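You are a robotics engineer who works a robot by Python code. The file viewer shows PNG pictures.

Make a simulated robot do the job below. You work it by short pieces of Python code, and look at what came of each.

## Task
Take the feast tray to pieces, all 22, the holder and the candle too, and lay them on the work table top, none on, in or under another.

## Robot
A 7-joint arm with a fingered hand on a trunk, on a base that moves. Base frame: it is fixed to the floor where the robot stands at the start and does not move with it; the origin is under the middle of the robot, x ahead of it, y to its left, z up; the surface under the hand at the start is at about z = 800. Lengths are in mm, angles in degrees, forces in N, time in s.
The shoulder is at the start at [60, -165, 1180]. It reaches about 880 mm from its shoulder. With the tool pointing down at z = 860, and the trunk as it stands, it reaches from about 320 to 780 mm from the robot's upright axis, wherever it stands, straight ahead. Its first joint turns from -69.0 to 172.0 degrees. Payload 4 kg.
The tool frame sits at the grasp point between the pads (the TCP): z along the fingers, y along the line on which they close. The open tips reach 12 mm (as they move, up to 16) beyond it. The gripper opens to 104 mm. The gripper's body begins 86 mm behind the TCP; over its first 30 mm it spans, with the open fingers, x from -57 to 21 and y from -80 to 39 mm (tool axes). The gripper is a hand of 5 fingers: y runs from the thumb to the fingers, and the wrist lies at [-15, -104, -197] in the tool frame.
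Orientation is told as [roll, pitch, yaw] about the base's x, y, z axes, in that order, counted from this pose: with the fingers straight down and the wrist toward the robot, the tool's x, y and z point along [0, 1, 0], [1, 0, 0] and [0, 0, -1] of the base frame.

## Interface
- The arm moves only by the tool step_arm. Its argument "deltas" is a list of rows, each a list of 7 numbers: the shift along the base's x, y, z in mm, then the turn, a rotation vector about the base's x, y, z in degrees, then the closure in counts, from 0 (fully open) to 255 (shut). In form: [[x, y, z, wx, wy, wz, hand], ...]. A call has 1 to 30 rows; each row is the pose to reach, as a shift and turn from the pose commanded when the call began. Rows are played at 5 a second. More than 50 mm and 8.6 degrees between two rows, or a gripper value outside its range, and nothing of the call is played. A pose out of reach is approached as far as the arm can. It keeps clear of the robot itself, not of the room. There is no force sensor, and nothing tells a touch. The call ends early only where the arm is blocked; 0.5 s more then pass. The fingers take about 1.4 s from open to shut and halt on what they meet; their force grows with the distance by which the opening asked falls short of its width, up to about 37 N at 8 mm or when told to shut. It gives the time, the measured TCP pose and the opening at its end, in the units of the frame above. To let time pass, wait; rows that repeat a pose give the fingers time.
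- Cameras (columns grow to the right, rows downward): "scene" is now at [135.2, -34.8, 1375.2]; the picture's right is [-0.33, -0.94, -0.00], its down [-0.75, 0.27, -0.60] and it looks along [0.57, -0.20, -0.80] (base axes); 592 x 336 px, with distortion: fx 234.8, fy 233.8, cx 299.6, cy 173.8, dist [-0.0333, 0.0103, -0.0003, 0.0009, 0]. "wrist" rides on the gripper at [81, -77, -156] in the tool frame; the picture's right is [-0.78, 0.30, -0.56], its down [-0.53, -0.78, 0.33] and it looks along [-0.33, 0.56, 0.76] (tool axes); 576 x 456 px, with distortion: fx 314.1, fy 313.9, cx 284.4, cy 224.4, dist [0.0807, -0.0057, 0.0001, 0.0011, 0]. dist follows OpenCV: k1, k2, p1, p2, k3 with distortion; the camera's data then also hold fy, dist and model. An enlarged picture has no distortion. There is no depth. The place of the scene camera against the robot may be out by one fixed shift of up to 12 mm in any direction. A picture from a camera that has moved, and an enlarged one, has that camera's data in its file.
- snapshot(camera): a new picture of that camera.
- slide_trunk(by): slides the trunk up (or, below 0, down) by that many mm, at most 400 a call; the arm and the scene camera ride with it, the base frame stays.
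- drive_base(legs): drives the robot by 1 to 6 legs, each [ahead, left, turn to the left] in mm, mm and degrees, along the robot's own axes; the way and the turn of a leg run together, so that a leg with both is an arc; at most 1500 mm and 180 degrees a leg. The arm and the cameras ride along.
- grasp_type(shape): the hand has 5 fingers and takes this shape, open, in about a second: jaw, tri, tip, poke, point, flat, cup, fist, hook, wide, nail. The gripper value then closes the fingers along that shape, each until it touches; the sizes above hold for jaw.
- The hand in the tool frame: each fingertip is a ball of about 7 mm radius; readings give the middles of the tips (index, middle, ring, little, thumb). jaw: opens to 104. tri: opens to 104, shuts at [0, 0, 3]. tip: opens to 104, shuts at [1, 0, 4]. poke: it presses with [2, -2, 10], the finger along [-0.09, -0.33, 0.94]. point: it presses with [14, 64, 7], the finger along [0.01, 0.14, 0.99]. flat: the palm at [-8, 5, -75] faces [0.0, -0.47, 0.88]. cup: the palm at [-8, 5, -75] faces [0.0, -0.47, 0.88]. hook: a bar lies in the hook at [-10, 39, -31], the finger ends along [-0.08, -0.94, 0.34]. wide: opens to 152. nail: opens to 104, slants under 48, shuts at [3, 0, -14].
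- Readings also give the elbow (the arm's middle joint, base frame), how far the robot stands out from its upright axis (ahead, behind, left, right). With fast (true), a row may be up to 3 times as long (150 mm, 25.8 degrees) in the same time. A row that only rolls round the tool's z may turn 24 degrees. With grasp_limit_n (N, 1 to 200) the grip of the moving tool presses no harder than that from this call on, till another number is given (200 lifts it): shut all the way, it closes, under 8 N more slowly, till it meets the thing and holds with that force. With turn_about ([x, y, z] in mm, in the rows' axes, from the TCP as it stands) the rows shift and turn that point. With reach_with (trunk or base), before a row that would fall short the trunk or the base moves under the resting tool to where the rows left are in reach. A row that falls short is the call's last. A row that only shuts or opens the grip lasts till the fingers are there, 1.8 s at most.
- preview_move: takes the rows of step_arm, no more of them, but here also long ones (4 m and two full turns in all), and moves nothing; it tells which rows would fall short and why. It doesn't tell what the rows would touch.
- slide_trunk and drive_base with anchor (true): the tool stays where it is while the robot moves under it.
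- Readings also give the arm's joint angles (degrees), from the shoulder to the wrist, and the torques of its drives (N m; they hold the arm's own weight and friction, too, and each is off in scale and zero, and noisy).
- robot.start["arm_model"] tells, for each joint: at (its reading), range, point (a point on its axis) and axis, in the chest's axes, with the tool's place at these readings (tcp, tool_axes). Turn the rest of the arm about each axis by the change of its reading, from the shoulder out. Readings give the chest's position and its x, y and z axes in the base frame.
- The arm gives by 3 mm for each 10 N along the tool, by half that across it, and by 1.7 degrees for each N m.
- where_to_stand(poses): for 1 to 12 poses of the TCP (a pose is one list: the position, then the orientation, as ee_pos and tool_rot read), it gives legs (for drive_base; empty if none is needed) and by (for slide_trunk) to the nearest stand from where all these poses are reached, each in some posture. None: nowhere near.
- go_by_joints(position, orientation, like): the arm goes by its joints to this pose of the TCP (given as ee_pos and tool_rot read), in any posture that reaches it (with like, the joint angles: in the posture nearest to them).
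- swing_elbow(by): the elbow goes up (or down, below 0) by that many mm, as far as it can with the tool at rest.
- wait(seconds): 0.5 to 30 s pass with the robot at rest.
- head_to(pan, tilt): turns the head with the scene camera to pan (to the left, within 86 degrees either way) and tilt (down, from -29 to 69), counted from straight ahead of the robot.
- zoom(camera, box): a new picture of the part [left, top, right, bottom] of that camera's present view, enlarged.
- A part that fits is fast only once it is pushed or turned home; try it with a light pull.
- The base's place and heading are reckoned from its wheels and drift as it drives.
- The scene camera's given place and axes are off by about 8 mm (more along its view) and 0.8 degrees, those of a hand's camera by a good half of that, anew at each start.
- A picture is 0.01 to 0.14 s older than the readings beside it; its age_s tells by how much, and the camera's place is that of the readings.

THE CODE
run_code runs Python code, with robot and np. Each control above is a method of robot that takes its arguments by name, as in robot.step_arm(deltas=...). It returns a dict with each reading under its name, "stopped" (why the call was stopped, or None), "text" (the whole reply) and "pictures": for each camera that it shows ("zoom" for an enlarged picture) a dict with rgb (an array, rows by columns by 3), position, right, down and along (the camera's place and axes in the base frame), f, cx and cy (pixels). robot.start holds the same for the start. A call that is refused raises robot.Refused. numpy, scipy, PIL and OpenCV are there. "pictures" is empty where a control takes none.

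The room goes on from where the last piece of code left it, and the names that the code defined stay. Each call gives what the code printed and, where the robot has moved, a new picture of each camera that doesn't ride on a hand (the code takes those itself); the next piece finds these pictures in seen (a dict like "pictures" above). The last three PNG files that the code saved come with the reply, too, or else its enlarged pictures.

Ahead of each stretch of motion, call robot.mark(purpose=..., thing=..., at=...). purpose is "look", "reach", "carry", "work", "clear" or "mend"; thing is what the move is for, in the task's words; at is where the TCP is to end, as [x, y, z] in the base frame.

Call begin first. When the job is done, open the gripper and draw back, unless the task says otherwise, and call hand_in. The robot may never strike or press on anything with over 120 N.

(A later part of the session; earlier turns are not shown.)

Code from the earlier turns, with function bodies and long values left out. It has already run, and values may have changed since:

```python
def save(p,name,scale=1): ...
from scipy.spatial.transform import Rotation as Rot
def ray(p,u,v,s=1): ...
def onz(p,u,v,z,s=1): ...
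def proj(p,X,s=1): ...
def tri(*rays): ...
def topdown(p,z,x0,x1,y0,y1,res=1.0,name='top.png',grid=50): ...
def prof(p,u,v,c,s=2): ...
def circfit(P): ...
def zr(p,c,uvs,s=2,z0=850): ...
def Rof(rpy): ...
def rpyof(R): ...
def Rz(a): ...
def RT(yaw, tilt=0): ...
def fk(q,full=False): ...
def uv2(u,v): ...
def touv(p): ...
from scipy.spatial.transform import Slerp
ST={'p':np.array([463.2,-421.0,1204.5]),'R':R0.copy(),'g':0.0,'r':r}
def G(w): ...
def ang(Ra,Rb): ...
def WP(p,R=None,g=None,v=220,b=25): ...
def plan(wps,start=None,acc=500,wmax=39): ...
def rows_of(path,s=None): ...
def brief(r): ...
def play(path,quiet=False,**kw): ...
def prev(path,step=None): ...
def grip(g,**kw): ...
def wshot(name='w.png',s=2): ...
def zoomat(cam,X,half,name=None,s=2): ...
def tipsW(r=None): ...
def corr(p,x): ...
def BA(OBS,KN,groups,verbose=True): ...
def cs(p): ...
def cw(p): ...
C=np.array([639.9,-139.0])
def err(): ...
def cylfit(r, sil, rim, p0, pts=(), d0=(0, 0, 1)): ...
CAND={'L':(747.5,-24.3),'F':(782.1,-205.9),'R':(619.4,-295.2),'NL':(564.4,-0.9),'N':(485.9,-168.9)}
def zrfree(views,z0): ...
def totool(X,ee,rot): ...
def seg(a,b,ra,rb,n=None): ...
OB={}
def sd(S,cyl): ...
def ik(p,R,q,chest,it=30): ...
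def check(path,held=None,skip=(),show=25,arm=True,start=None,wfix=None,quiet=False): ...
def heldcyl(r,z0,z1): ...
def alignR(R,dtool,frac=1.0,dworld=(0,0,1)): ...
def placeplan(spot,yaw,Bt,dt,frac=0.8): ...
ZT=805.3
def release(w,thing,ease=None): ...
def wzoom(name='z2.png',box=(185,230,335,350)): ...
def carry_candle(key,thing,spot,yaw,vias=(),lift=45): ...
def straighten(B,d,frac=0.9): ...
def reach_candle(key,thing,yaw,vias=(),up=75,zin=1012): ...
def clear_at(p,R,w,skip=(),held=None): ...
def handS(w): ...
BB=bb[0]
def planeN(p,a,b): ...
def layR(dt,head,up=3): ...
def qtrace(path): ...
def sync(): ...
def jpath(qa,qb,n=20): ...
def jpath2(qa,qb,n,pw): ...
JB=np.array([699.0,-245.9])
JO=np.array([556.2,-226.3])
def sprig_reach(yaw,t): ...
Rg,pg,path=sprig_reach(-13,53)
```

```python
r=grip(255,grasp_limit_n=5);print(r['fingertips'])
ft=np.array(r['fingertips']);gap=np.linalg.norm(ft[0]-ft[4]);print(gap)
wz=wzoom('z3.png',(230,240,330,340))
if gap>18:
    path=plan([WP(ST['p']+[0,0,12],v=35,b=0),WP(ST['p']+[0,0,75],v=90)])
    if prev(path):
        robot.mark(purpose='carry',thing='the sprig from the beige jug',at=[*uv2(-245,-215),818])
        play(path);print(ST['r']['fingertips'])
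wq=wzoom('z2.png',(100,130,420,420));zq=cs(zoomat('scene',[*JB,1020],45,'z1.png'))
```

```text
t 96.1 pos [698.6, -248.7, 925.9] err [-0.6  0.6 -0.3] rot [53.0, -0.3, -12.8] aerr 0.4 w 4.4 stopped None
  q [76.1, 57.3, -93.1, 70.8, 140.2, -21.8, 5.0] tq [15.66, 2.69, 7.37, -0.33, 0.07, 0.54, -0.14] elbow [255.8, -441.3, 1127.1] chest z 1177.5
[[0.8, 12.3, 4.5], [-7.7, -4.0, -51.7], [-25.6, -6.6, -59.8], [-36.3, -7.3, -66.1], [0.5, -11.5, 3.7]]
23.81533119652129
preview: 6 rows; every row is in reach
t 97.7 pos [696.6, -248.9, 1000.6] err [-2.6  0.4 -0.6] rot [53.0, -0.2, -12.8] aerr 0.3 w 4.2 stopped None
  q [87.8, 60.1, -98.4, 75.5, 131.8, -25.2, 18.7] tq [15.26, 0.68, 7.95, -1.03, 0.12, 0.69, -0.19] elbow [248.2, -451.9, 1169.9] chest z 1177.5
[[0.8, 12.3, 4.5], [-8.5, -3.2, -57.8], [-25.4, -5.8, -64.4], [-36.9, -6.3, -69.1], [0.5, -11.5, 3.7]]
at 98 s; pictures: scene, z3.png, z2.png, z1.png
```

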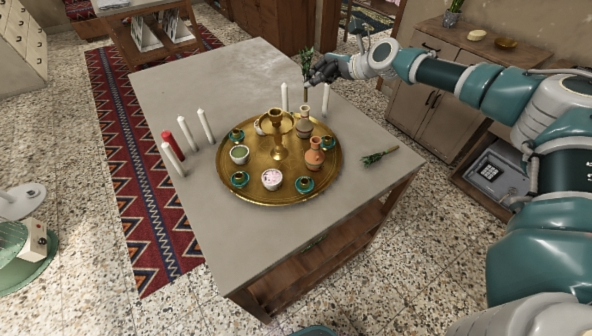

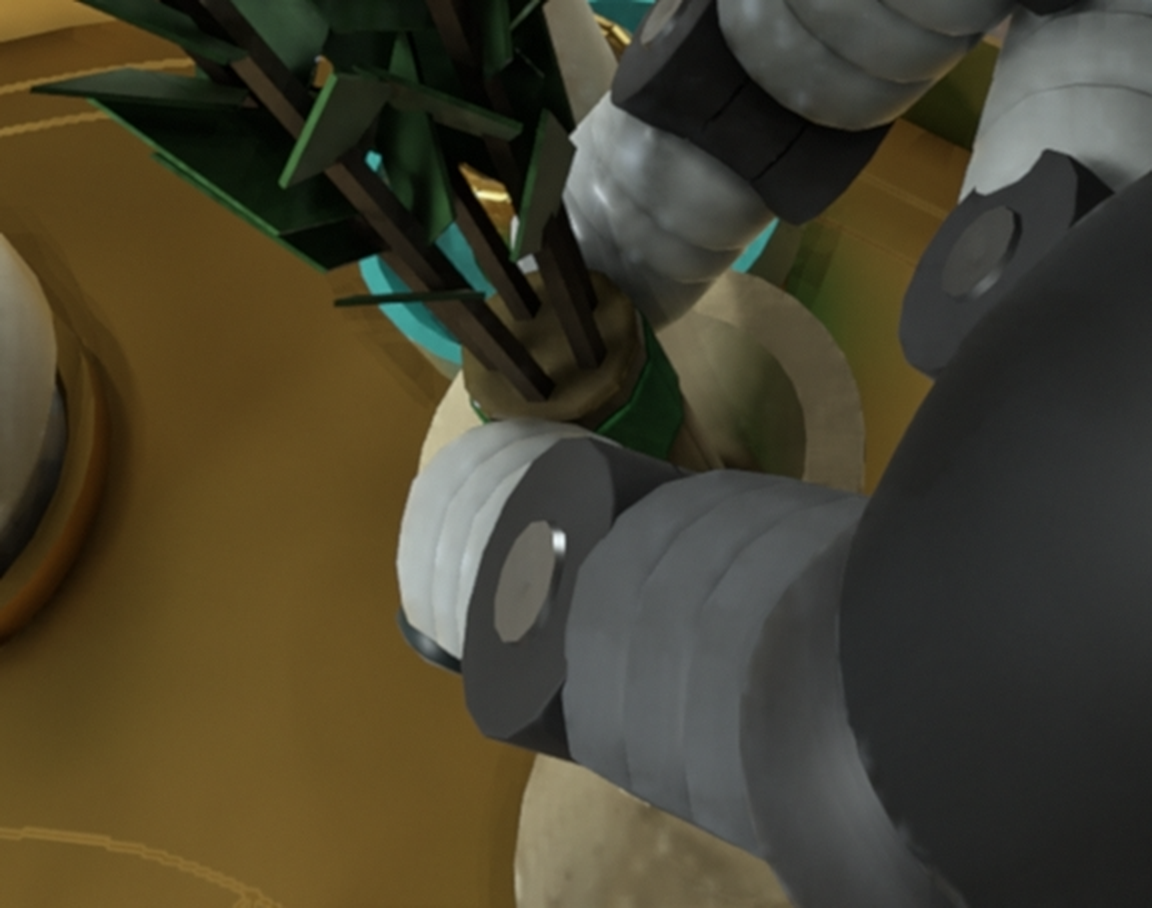

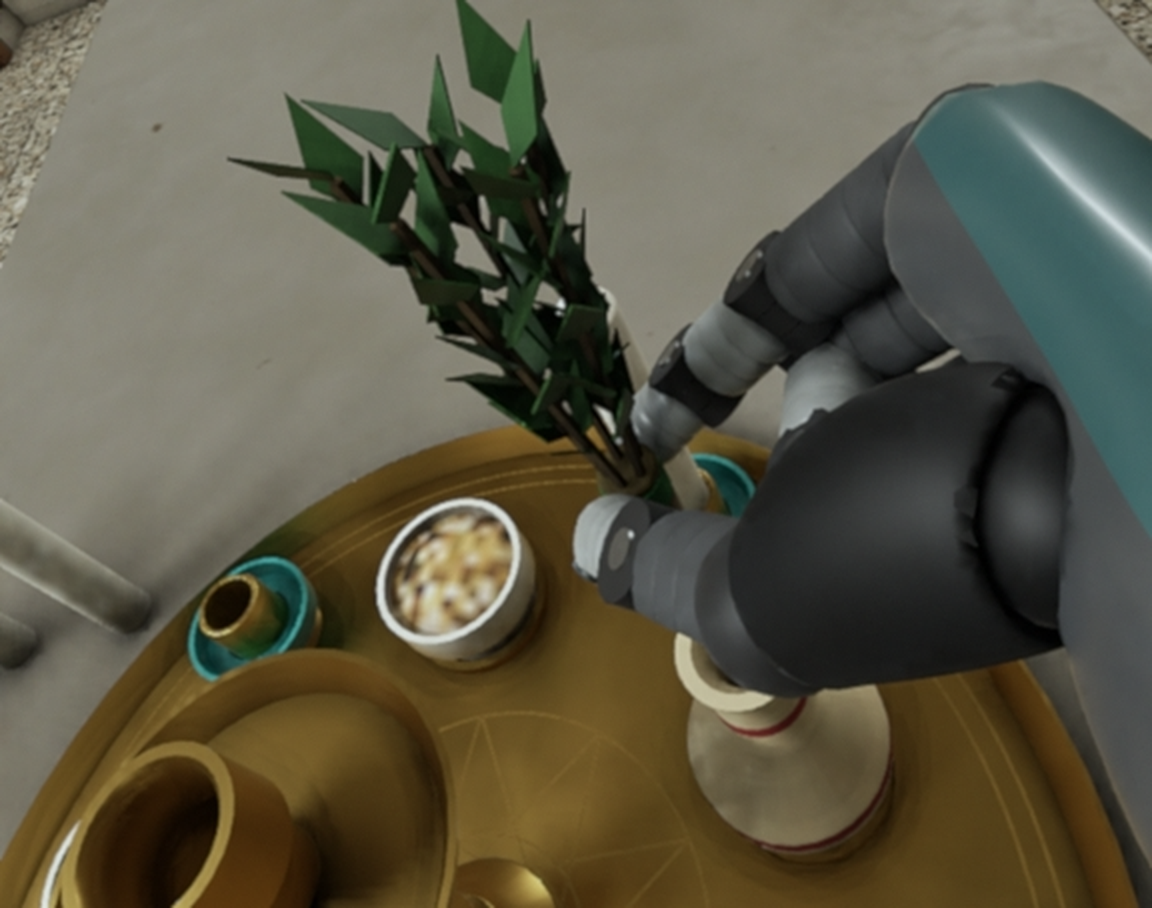

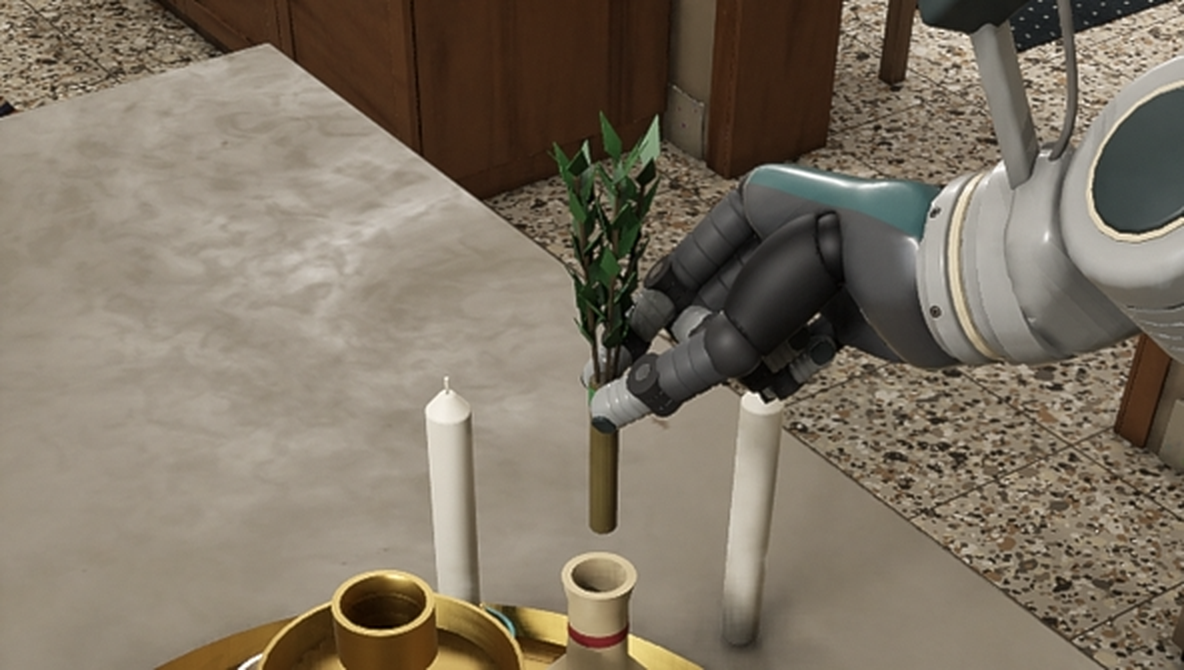

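```python
T=tipsW();mid=(T[0]+T[4])/2
n1=planeN(zq,(603,528),(607,150));n2=planeN(wq,(628,472),(420,130))
d=np.cross(n1,n2);d*=np.sign(d[2])/np.linalg.norm(d);print(d*57.3)
Rm=Rof(ST['r']['tool_rot']);dt=Rm.T@d;Mt=Rm.T@(mid-ST['r']['ee_pos'])
sn=cs(robot.snapshot(camera='scene')['pictures']['scene'])
print('sprig1 ends',touv(onz(sn,398,147.5,811)),touv(onz(sn,361,159,825)),touv(onz(sn,366,166,820)))
Rp=layR(dt,103,4);print(rpyof(Rp))
spot=uv2(-248,-225);pf=np.r_[spot,ZT+9]-Rp@Mt;print(pf)
held=seg(Mt-dt*62,Mt+dt*20,6,6)+seg(Mt+dt*30,Mt+dt*95,9,20)
OB.pop('sprigB',None)
sl=Slerp([0,1],Rot.from_matrix([ST['R'],Rp]))
path=plan([WP([625,-330,1000],sl(0.42).as_matrix(),b=60),WP(pf+[10,-10,85],Rp,b=40),WP(pf+[0,0,10],Rp,v=120,b=0),WP(pf,Rp,v=25)],wmax=36)
check(path,held=held,wfix=12);prev(path);print(qtrace(path)[::2].T)
```

```text
[ 0.2  0.4 57.3]
sprig1 ends [-200.9 -331.7] [-176.3 -185.8] [-202.9 -182.8]
[-32.5  -0.   13.3]
[ 458.3 -419.3  818.1]
clearance [(-10, 'fing', 'sprig1', 19), (-4, 'held', 'table', 19), (-2, 'fing', 'table', 19), (2, 'thumb', 'table', 19), (12, 'tuck', 'sprig1', 19), (14, 'held', 'sprig1', 16), (15, 'held', 'jugB', 0)] | q end [  97.   83. -135.  117.   12.  -48.   53.]
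preview: 20 rows; every row is in reach
[[  88.   95.  103.  108.  110.  110.  107.  104.   99.   96.]
 [  60.   63.   67.   71.   77.   83.   88.   89.   86.   84.]
 [ -99. -105. -111. -115. -118. -120. -123. -127. -131. -132.]
 [  74.   79.   84.   92.  101.  110.  118.  120.  118.  117.]
 [ 131.  120.  106.   91.   74.   57.   40.   27.   17.   13.]
 [ -26.  -29.  -34.  -38.  -42.  -47.  -51.  -51.  -48.  -48.]
 [  18.   21.   24.   27.   29.   30.   31.   36.   47.   52.]
 [   0.    0.    0.    0.    0.    0.    0.    0.    0.    0.]]
at 98 s; pictures: scene
```

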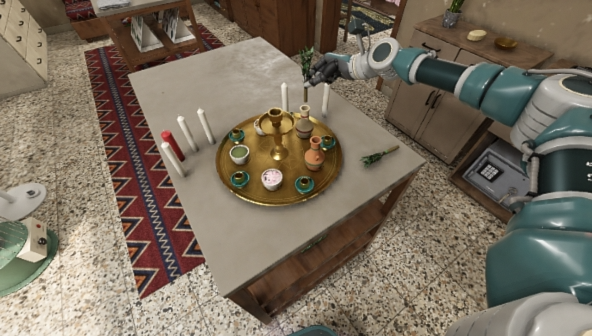

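```python
Rp=layR(dt,105,4)
spot=uv2(-246,-152);pf=np.r_[spot,ZT+9]-Rp@Mt;print(pf)
sl=Slerp([0,1],Rot.from_matrix([ST['R'],Rp]))
path=plan([WP(ST['p']+[-12,-14,12],sl(0.06).as_matrix(),b=15),WP([590,-330,1010],sl(0.5).as_matrix(),b=60),WP(pf+[8,-8,100],Rp,b=45),WP(pf+[0,0,10],Rp,v=120,b=0),WP(pf,Rp,v=25)],wmax=36)
check(path,held=held,wfix=12,show=35);print(qtrace(path)[::3].T)
if prev(path):
    robot.mark(purpose='carry',thing='the sprig from the beige jug',at=pf.tolist())
    play(path);print(tipsW()[[0,4]])
    wq=wzoom('z2.png',(60,60,420,420));zq=cs(zoomat('scene',[*uv2(-225,-170),830],55,'z1.png'))
```

```text
[ 441.2 -348.3  818.1]
clearance [(-4, 'held', 'table', 19), (-2, 'fing', 'table', 19), (2, 'thumb', 'table', 19), (15, 'fing', 'sprig1', 16), (15, 'tuck', 'sprig1', 19), (17, 'held', 'jugB', 0), (20, 'held', 'sprig1', 16), (34, 'held', 'trayrim', 19)] | q end [  94.   77. -135.  125.    8.  -59.   61.]
[[  88.  102.  111.  112.  107.   99.   93.]
 [  60.   67.   74.   81.   86.   83.   78.]
 [ -99. -109. -114. -118. -124. -130. -132.]
 [  75.   85.   97.  114.  129.  129.  126.]
 [ 131.  110.   87.   61.   33.   17.    9.]
 [ -27.  -32.  -41.  -50.  -61.  -60.  -59.]
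 [  18.   25.   30.   35.   39.   50.   59.]
 [   0.    0.    0.    0.    0.    0.    0.]]
preview: 20 rows; every row is in reach
t 102.1 pos [440.1, -348.6, 818.4] err [-1.1 -0.3  0.3] rot [-32.7, 0.5, 15.6] aerr 0.6 w 4.2 stopped None
  q [93.6, 79.0, -131.0, 127.4, 10.3, -60.2, 56.7] tq [7.23, -0.73, 5.37, 1.01, -0.93, -0.15, -0.09] elbow [141.7, -494.8, 1158.0] chest z 1167.2
[[ 452.4 -347.   814.1]
 [ 429.4 -353.2  815.1]]
at 102 s; pictures: scene, z2.png, z1.png
```

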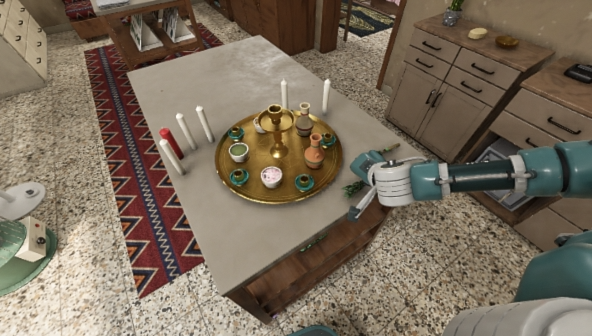

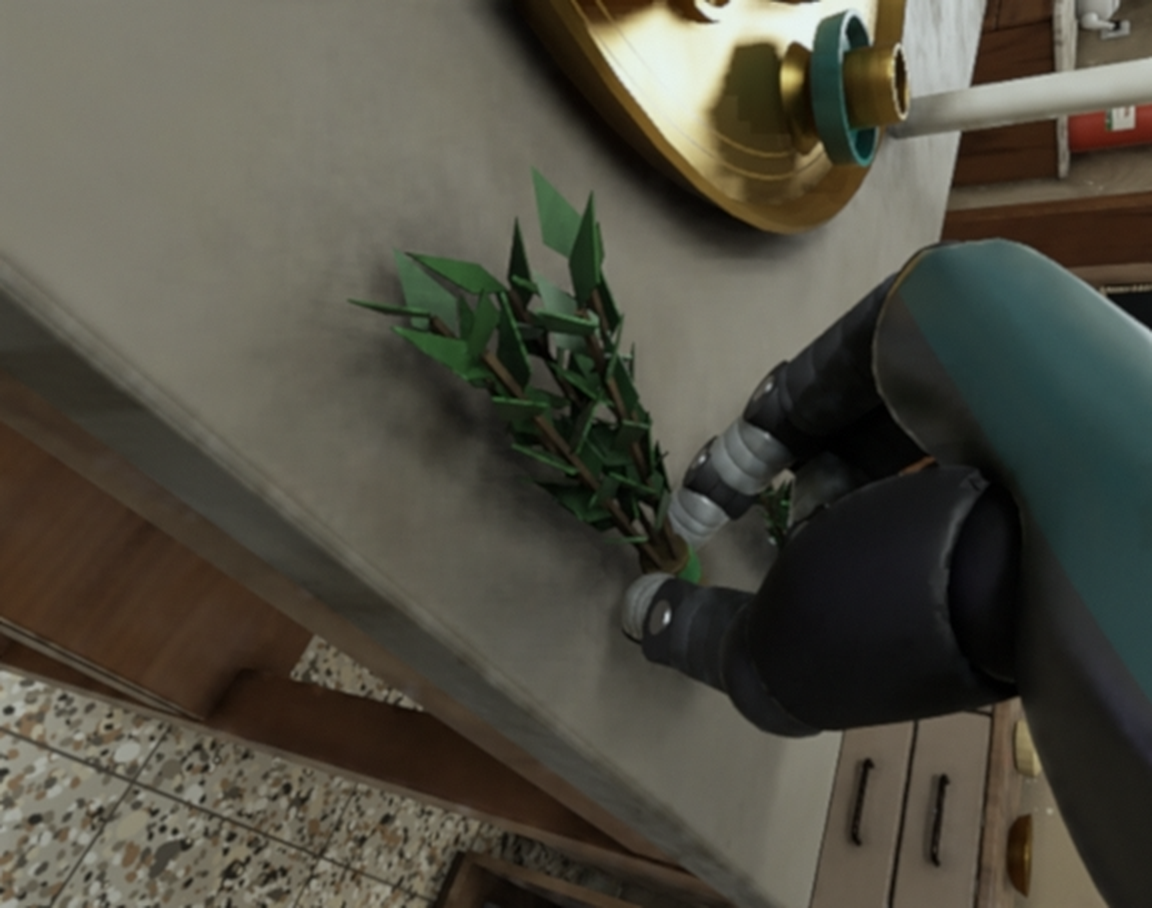

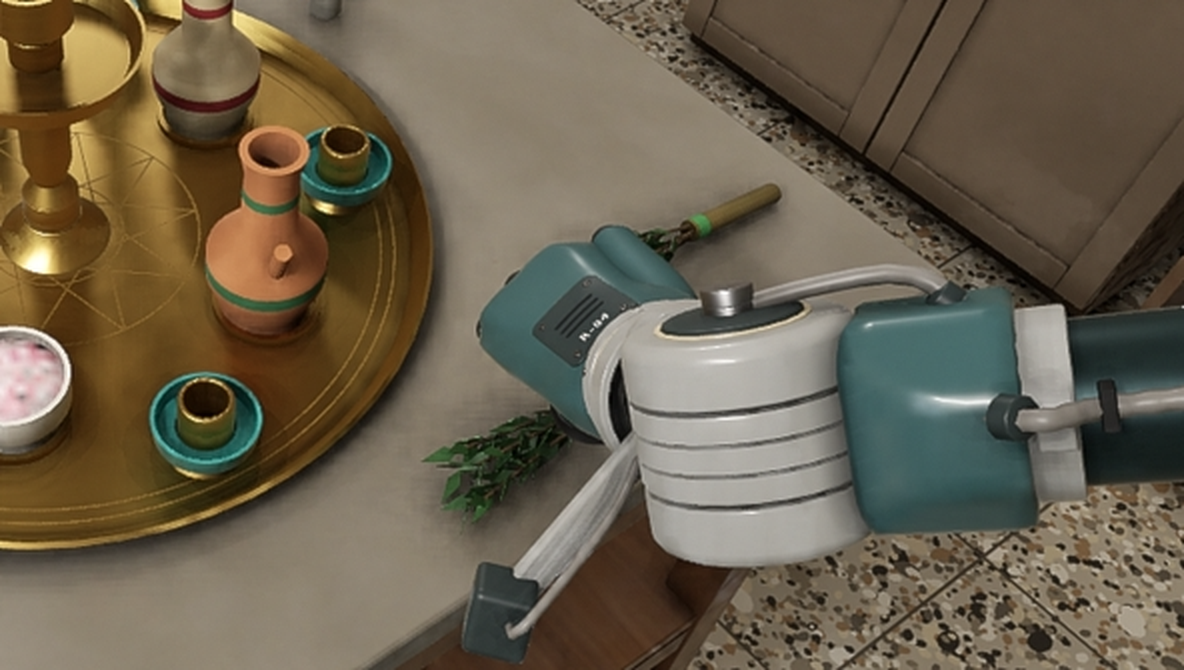

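```python
robot.mark(purpose='clear',thing='the sprig from the beige jug',at=(ST['p']+[0,0,60]).tolist())
grip(G(28))
wq=wzoom('z2.png',(60,60,420,420));zq=cs(zoomat('scene',[*uv2(-225,-170),830],55,'z1.png'))
```

```text
t 103.8 pos [440.1, -348.6, 818.6] err [-1.1 -0.3  0.5] rot [-32.7, 0.5, 15.6] aerr 0.6 w 29.7 stopped None
  q [93.6, 79.1, -131.0, 127.4, 10.3, -60.1, 56.6] tq [7.43, -0.85, 5.52, 1.06, -0.9, -0.23, -0.09] elbow [141.7, -494.8, 1158.0] chest z 1167.2
at 104 s; pictures: scene, z2.png, z1.png
```

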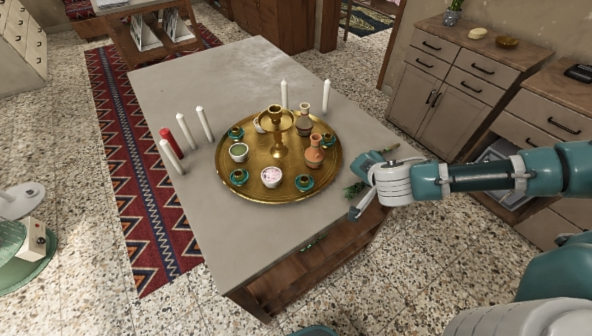

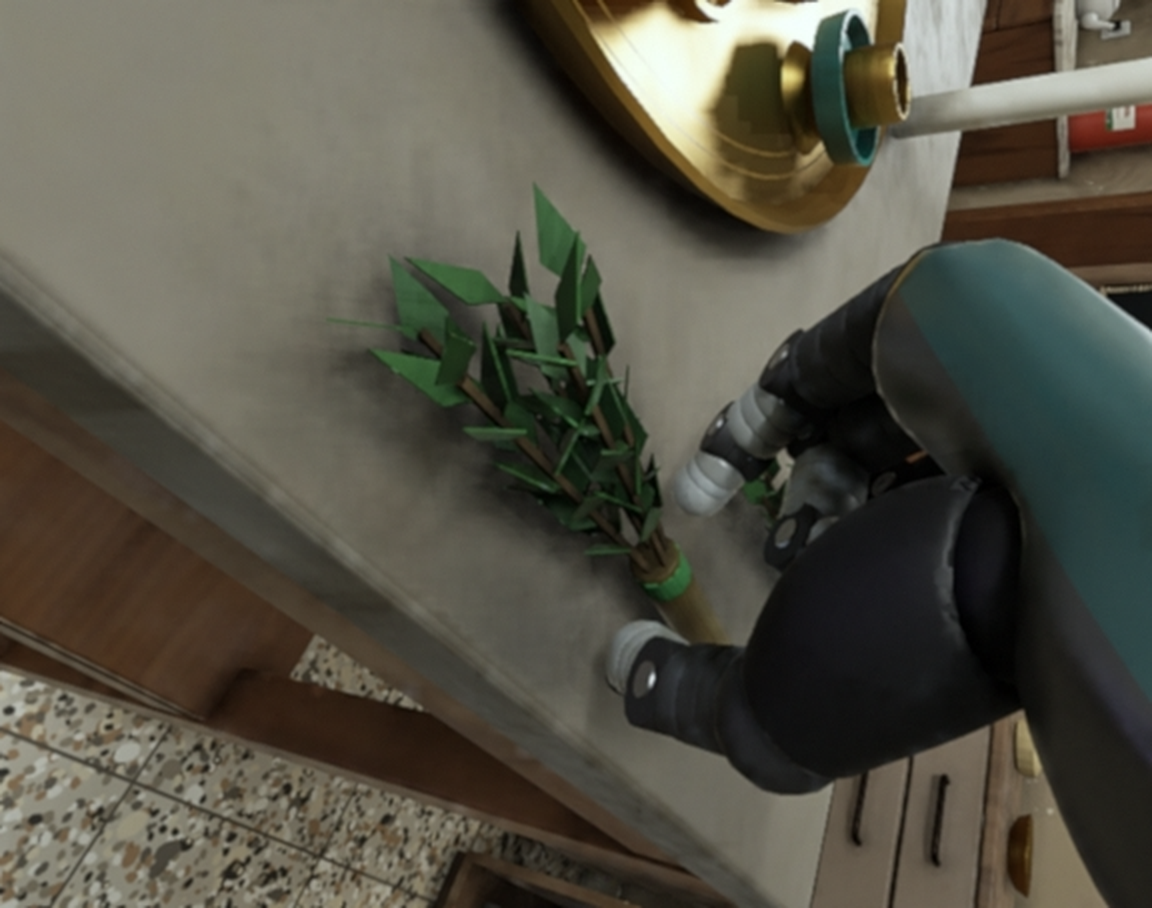

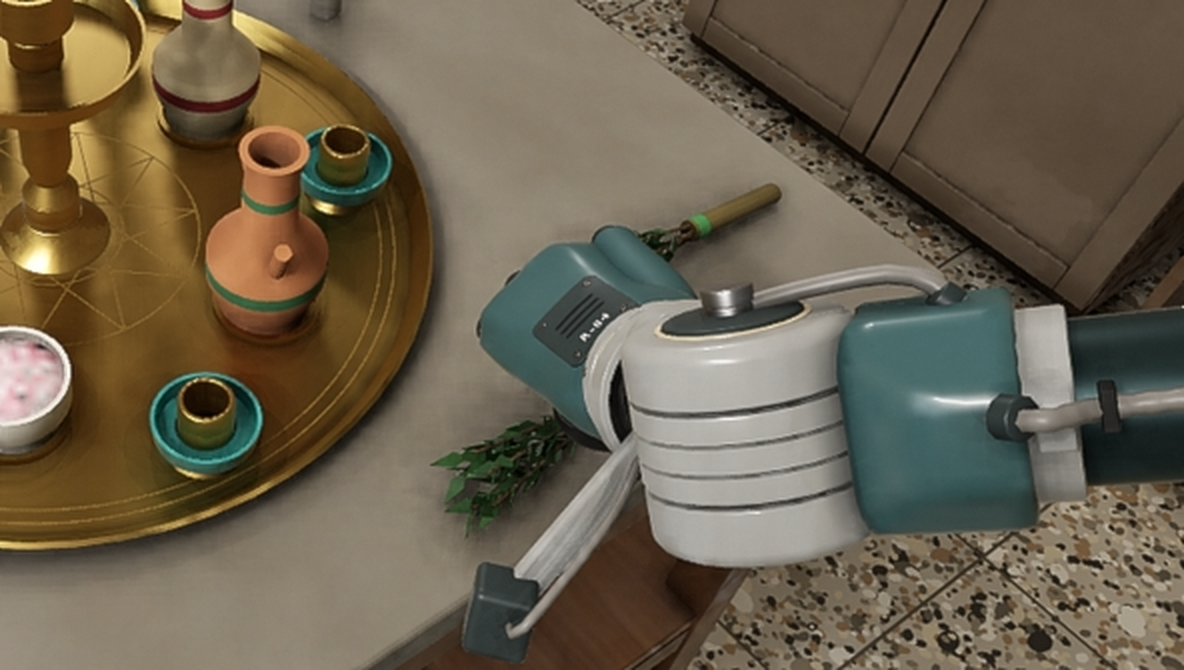

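```python
OB['sprig2']=[(*uv2(-248,v),r_,802,805+2*r_) for v,r_ in [(-207,7),(-192,7),(-177,7),(-162,7),(-147,8),(-127,12),(-107,16),(-82,20),(-60,23)]]
c=np.array(CAND['F'])+(RT(-3)@[-1.0,1.5,0])[:2]
path=plan([WP(ST['p']+[0,0,60],v=150,b=30),WP([590,-280,1005],RT(3,-8),b=80),WP([*c,1002],RT(-3),G(50))])
check(path,skip=('sprig2','sprig1'),show=30);print(clear_at(np.r_[c,1002],RT(-3),104))
if prev(path):
    robot.mark(purpose='reach',thing='the far white candle',at=[*c,936])
    play(path)
    r=robot.grasp_type(shape='tri');ST['g']=0;ST['r']=r
    path=plan([WP([*c,965],g=G(45),v=55,b=0),WP([*c,936],g=G(36),v=70)]);check(path,show=20);play(path);print(ST['r']['fingertips'])
    zq=cs(zoomat('scene',[620,-200,850],75,'z1.png'));wz=wzoom()
```

```text
clearance [(2, 'fing', 'table', 0), (6, 'thumb', 'table', 0), (29, 'fing', 'candleF', 11)] | q end [  99.   27. -106.   47.   88.  -53.   27.]
(52, 'thumb', 'candleF')
preview: 14 rows; every row is in reach
t 107.7 pos [782.7, -206.0, 1002.5] err [-0.8  1.   0.5] rot [0.0, 0.3, -2.9] aerr 0.3 w 48.7 stopped None
  q [97.0, 28.0, -98.3, 49.2, 81.0, -56.8, 28.6] tq [21.38, -0.97, 5.49, -2.08, -0.51, 0.59, -0.08] elbow [366.5, -305.7, 1199.2] chest z 1164.7
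clearance [(6, 'thumb', 'candleF', 5), (9, 'tuck', 'candleF', 5), (11, 'fing', 'candleF', 5)] | q end [  91.   28. -100.   48.   79.  -50.   30.]
t 111.1 pos [782.8, -205.9, 935.7] err [-0.7  1.1 -0.3] rot [0.0, 0.3, -2.9] aerr 0.3 w 36.3 stopped None
  q [89.9, 28.1, -98.0, 49.0, 77.0, -50.6, 30.9] tq [20.86, -0.49, 5.56, -1.59, -0.41, 0.68, -0.14] elbow [368.2, -306.9, 1169.6] chest z 1173.1
[[9.3, 25.1, 4.1], [-9.0, 25.0, 3.1], [-25.4, -5.9, -55.1], [-35.9, -7.8, -61.3], [-0.1, -26.0, 3.4]]
at 111 s; pictures: scene, z1.png, z2.png
```

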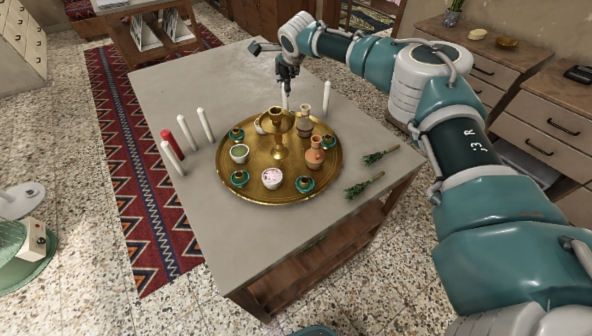

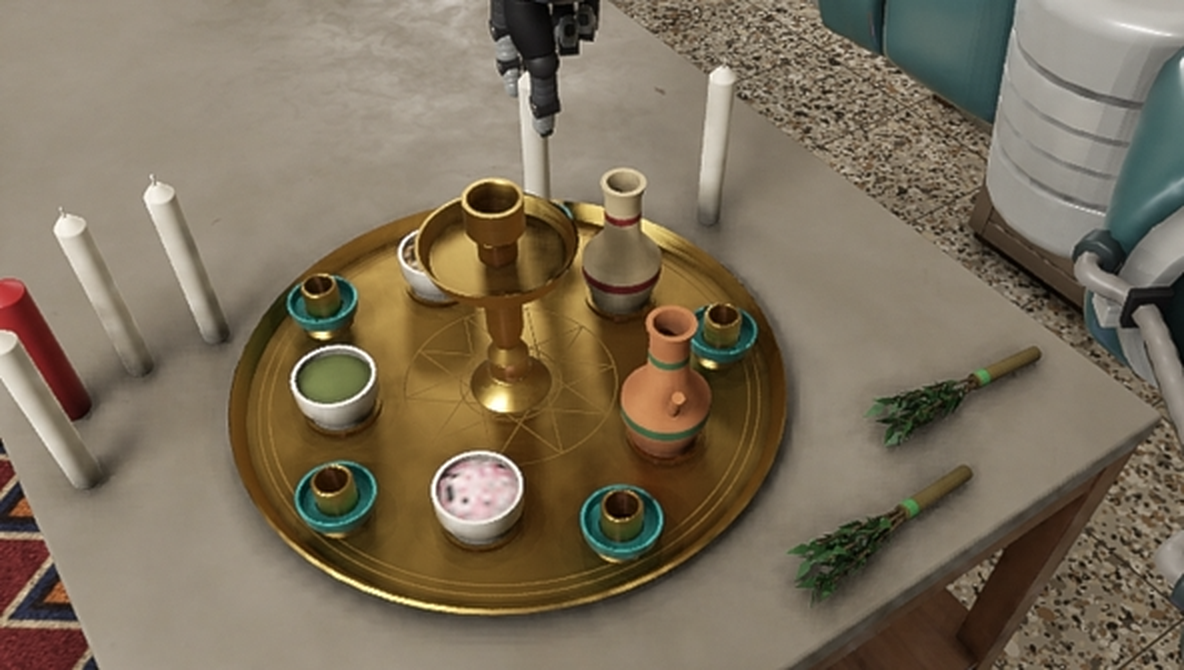

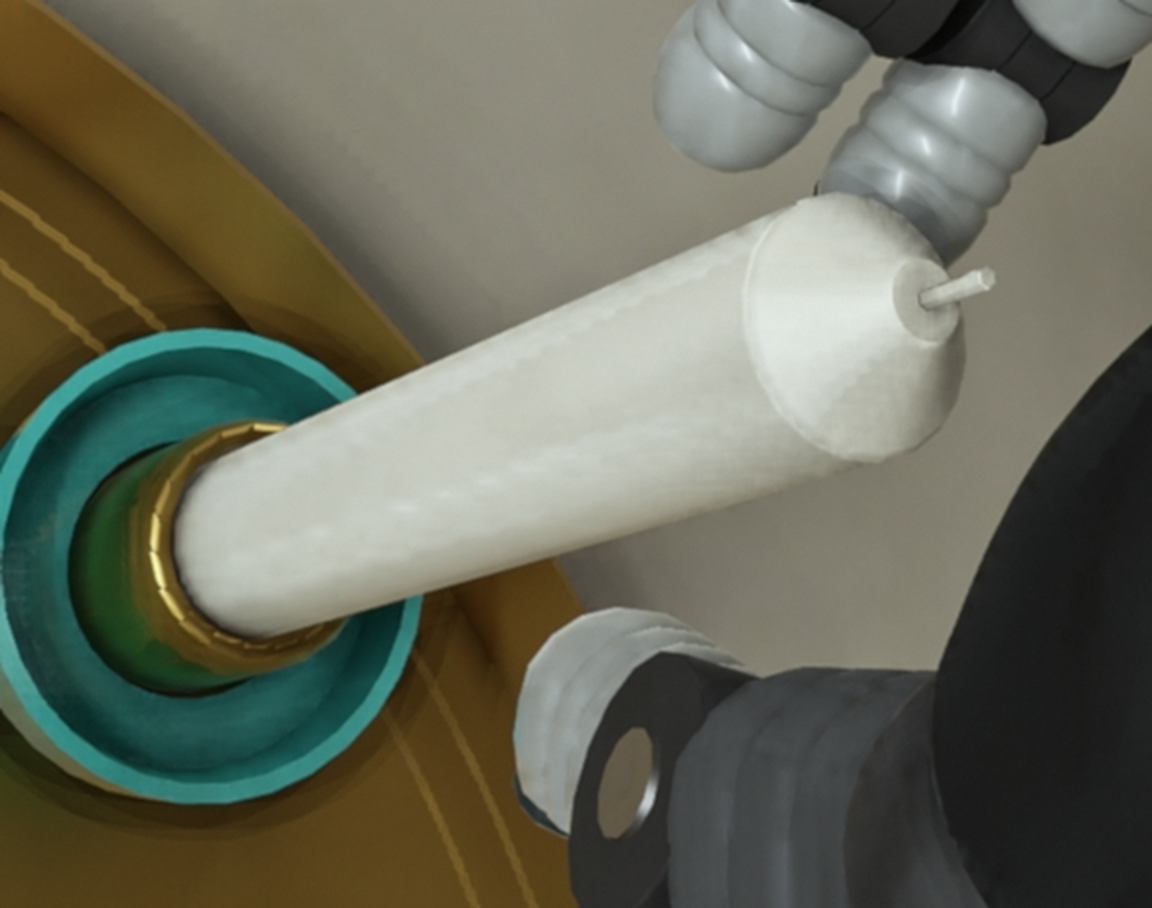

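```python
spot=uv2(100,222)
zq,wz=carry_candle('F','the far white candle',spot,20,vias=[WP([755,-80,1003],RT(6),b=60),WP([688,30,1000],RT(15),b=40)],lift=50)
```

```text
t 113.0 pos [783.3, -205.8, 935.5] err [-0.2  1.2 -0.5] rot [0.0, 0.2, -2.9] aerr 0.2 w 13.5 stopped None
  q [89.9, 28.1, -98.0, 49.1, 76.9, -50.6, 31.0] tq [21.13, 0.17, 5.14, -0.68, -0.31, 0.3, -0.06] elbow [368.2, -306.9, 1169.6] chest z 1173.1
[[8.7, 14.5, 4.1], [-8.8, 13.8, 3.7], [-25.5, -8.6, -60.1], [-35.4, -8.3, -66.4], [0.2, -13.1, 1.5]]
clearance [(-6, 'held', 'table', 15), (21, 'fing', 'wL', 15)] | q end [  90.   11. -102.   70.   65.  -51.   51.]
preview: 16 rows; every row is in reach
t 116.7 pos [676.0, 102.6, 920.7] err [-1.   1.1  3.9] rot [0.0, -1.1, 20.2] aerr 0.2 w 11.9 stopped None
  q [90.3, 10.6, -100.5, 70.1, 64.6, -52.7, 51.1] tq [17.4, -0.51, 5.55, -1.44, -0.41, 0.27, -0.18] elbow [396.5, -209.0, 1171.4] chest z 1170.6
[[8.7, 14.5, 4.1], [-8.8, 12.7, 4.7], [-25.4, -3.9, -66.4], [-37.0, -5.7, -70.8], [0.0, -13.0, 3.4]]
at 117 s; pictures: scene, z1.png, z2.png
```

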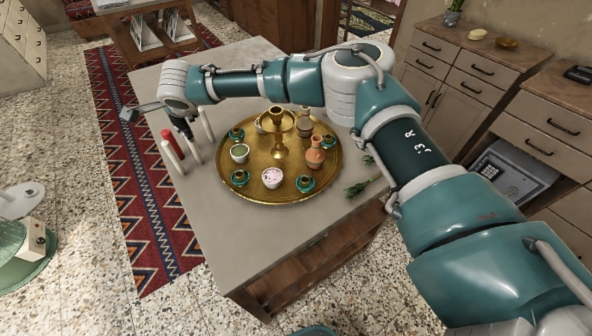

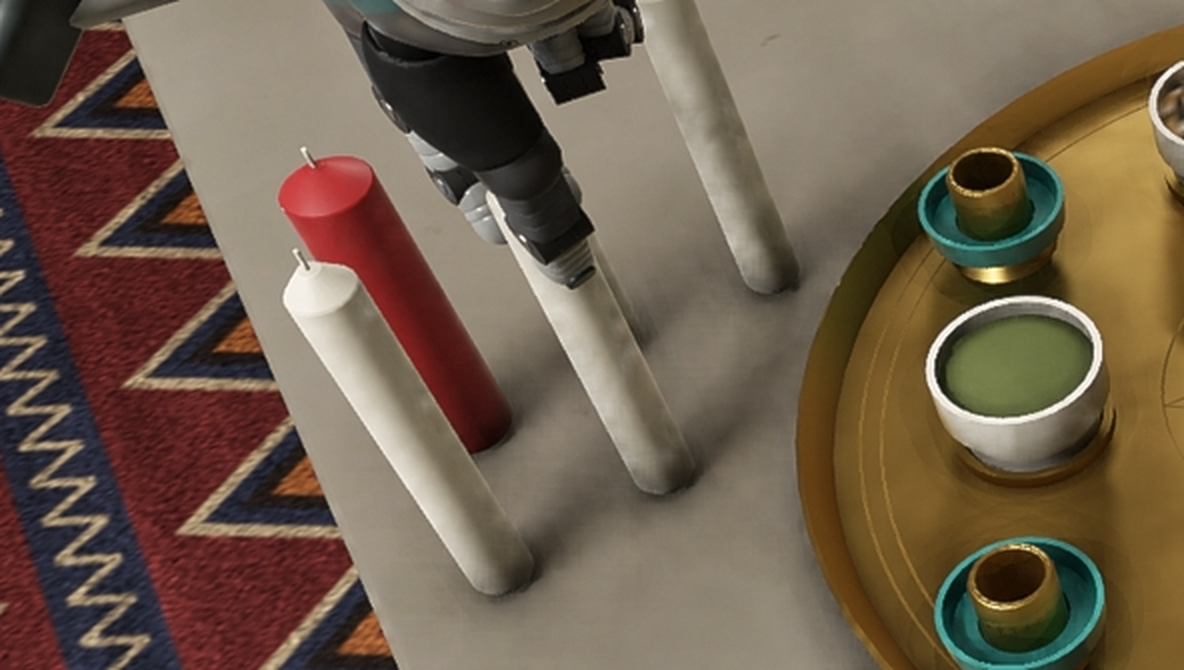

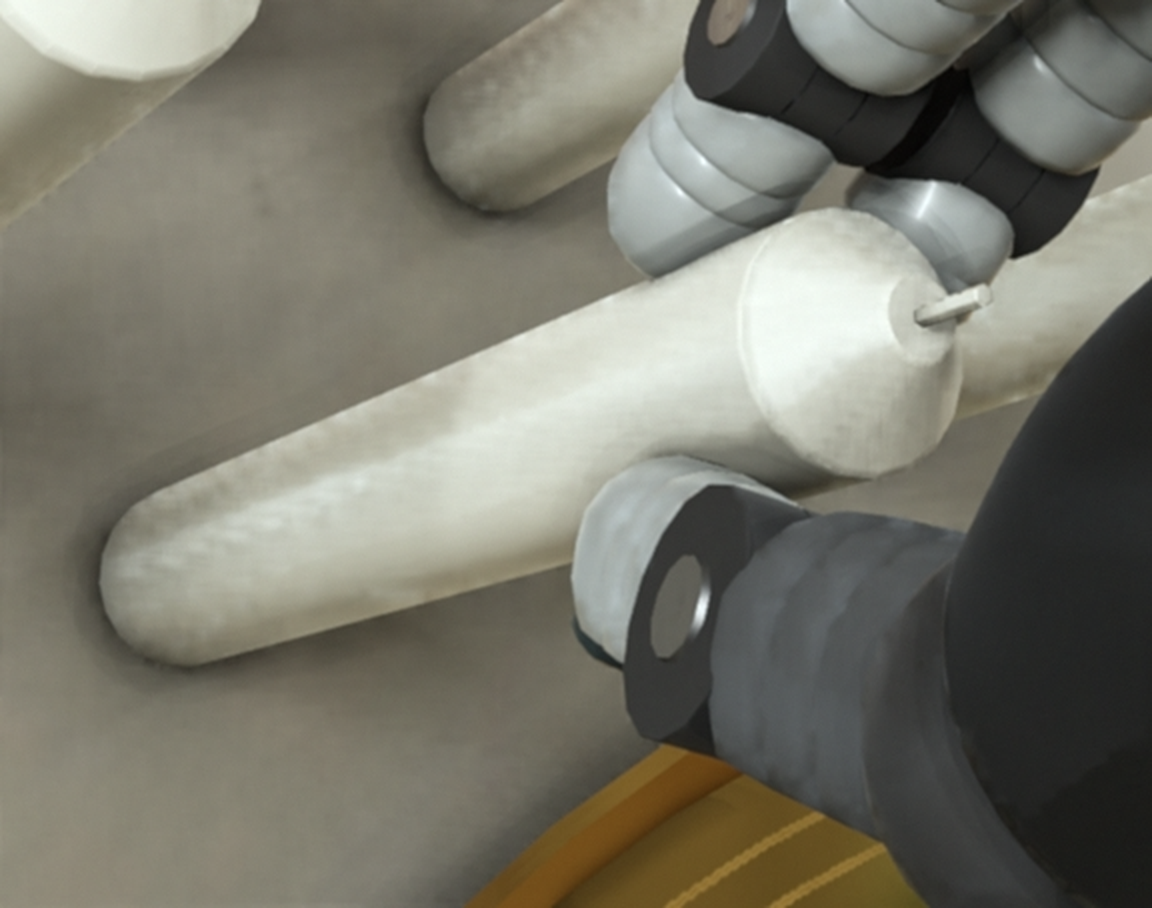

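```python
B,d,res_=cylfit(10,[(zq,530,275),(zq,634,480),(zq,610,293),(zq,694,458),(wz,160,489),(wz,640,282),(wz,205,665),(wz,565,567),(wz,885,474)],[(zq,665,494),(wz,100,580),(wz,130,648),(wz,115,528)],[*spot,806],pts=[(wz,984,295)])
print(B,d*57.3,res_)
if np.degrees(np.arccos(d[2]))>2.4: straighten(B,d)
release(38,'the far white candle');OB['wF']=[(*B[:2],10,802,946)]
c=C+(RT(5)@[-0.5,1.0,0])[:2]
path=plan([WP(ST['p']+[0,0,75],v=150,b=25),WP([*c,1025],RT(5),G(58),b=35),WP([*c,963],RT(5),G(56),v=110)])
check(path)
if prev(path):
    robot.mark(purpose='reach',thing='the holder',at=[*c,963])
    play(path);print(ST['r']['fingertips'])
    zq=cs(zoomat('scene',[*C,930],32,'z1.png'));wz=wzoom('z2.png',(170,200,370,400))
```

```text
[675.7 104.2 807.8] [-0.5 -0.8 57.3] [-0.8  0.  -1.   0.2  0.1  0.  -0.   0.1 -0.2 -0.1 -0.   0.   0.1 -0.1]
clearance [(7, 'thumb', 'holder', 11), (8, 'thumb', 'wF', 0), (10, 'fing', 'wF', 0), (11, 'fing', 'holder', 11), (12, 'tuck', 'wF', 0), (15, 'fing', 'dish', 12), (15, 'thumb', 'dish', 12), (17, 'fing', 'wL', 0), (18, 'tuck', 'holder', 12)] | q end [  96.   45. -101.   95.   65.  -58.   54.]
preview: 13 rows; every row is in reach
t 121.6 pos [639.5, -139.6, 962.8] err [-1.4 -0.2 -0.2] rot [0.3, 0.3, 5.3] aerr 0.5 w 57.0 stopped None
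  q [97.7, 44.6, -102.3, 95.0, 65.5, -58.1, 54.5] tq [16.44, -1.21, 7.76, -1.57, -0.76, 0.47, -0.05] elbow [313.3, -391.5, 1200.4] chest z 1172.8
[[9.9, 35.8, 3.5], [-7.8, 34.9, 3.7], [-25.0, -7.0, -54.9], [-36.7, -8.1, -62.3], [0.3, -37.4, 3.3]]
at 122 s; pictures: scene, z1.png, z2.png
```

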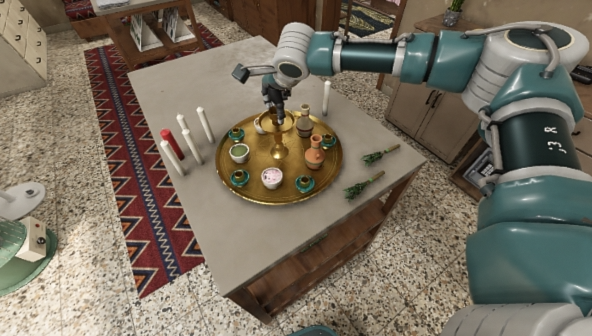

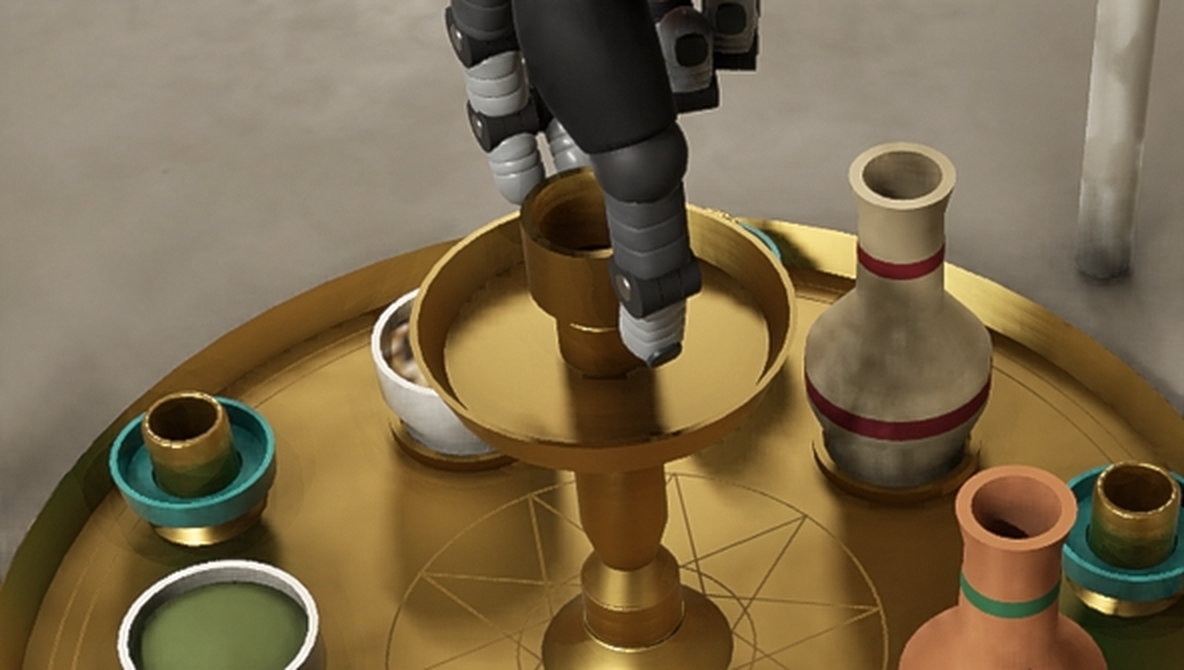

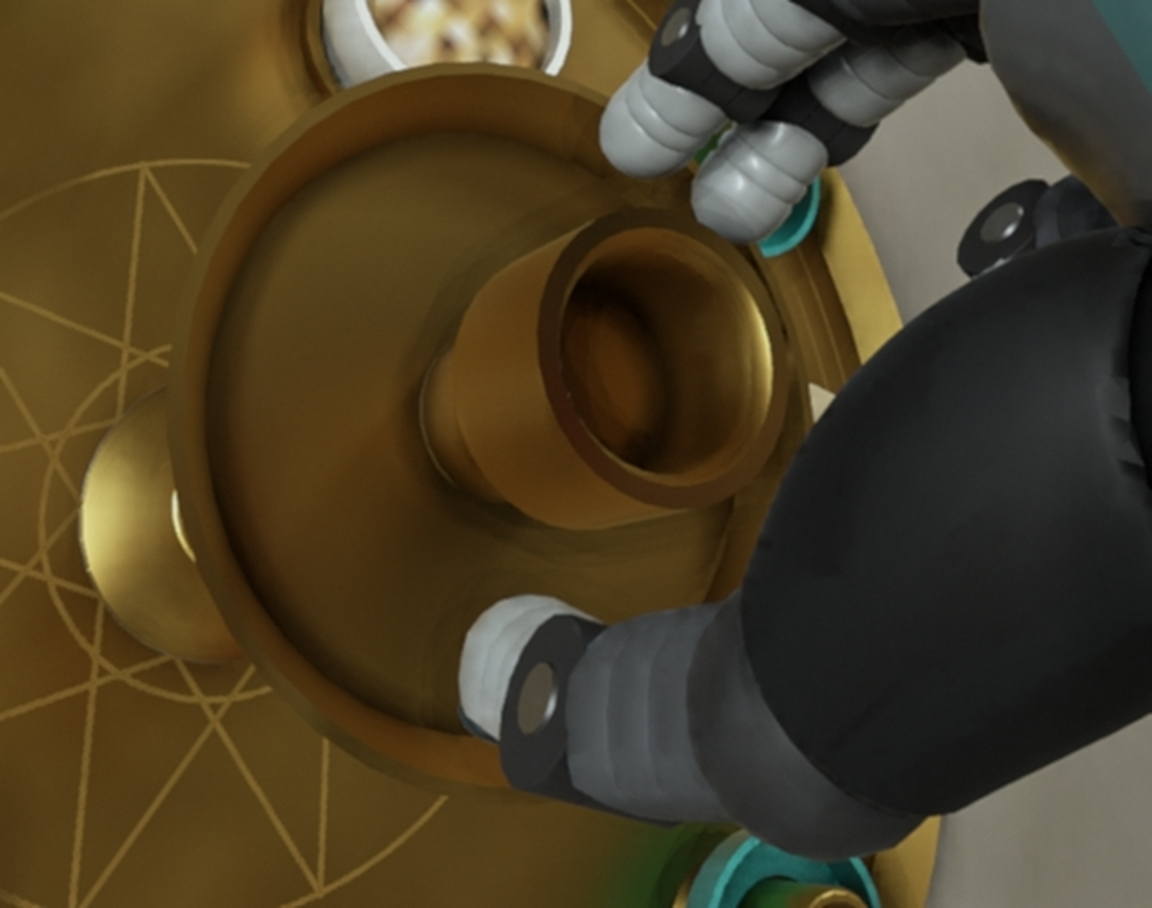

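```python
r=grip(255,grasp_limit_n=10);print(r['fingertips']);zg=r['ee_pos'][2]
robot.mark(purpose='carry',thing='the holder',at=[*uv2(-125,-205),850])
play(plan([WP(ST['p']+[0,0,9],v=25)]));print(ST['r']['fingertips'])
zq=cs(zoomat('scene',[*C,910],36,'z1.png'));wz=wzoom('z2.png',(170,200,370,400))
```

```text
t 123.3 pos [639.3, -139.5, 962.8] err [-1.6 -0.1 -0.2] rot [0.3, 0.3, 5.3] aerr 0.5 w 30.5 stopped None
  q [97.7, 44.7, -102.2, 95.1, 65.4, -58.0, 54.6] tq [15.8, -1.06, 7.1, -1.38, -0.48, 0.18, -0.16] elbow [313.3, -391.5, 1200.4] chest z 1172.8
[[8.9, 24.1, 3.8], [-9.5, 24.6, 3.6], [-25.2, -7.2, -57.5], [-36.0, -8.5, -63.5], [-0.4, -21.8, 2.9]]
t 124.2 pos [640.3, -140.3, 967.1] err [-0.6 -0.9 -4.9] rot [0.2, 0.4, 5.3] aerr 0.5 w 30.1 stopped None
  q [98.2, 44.8, -101.9, 95.4, 65.8, -58.9, 54.3] tq [23.5, -1.15, 12.28, -1.36, -1.2, 0.96, 0.0] elbow [313.8, -391.5, 1202.8] chest z 1171.1
[[8.9, 24.1, 3.8], [-8.9, 23.3, 3.6], [-23.4, -6.0, -63.5], [-36.2, -7.0, -69.9], [-0.2, -21.2, 2.8]]
at 124 s; pictures: scene, z1.png, z2.png
```

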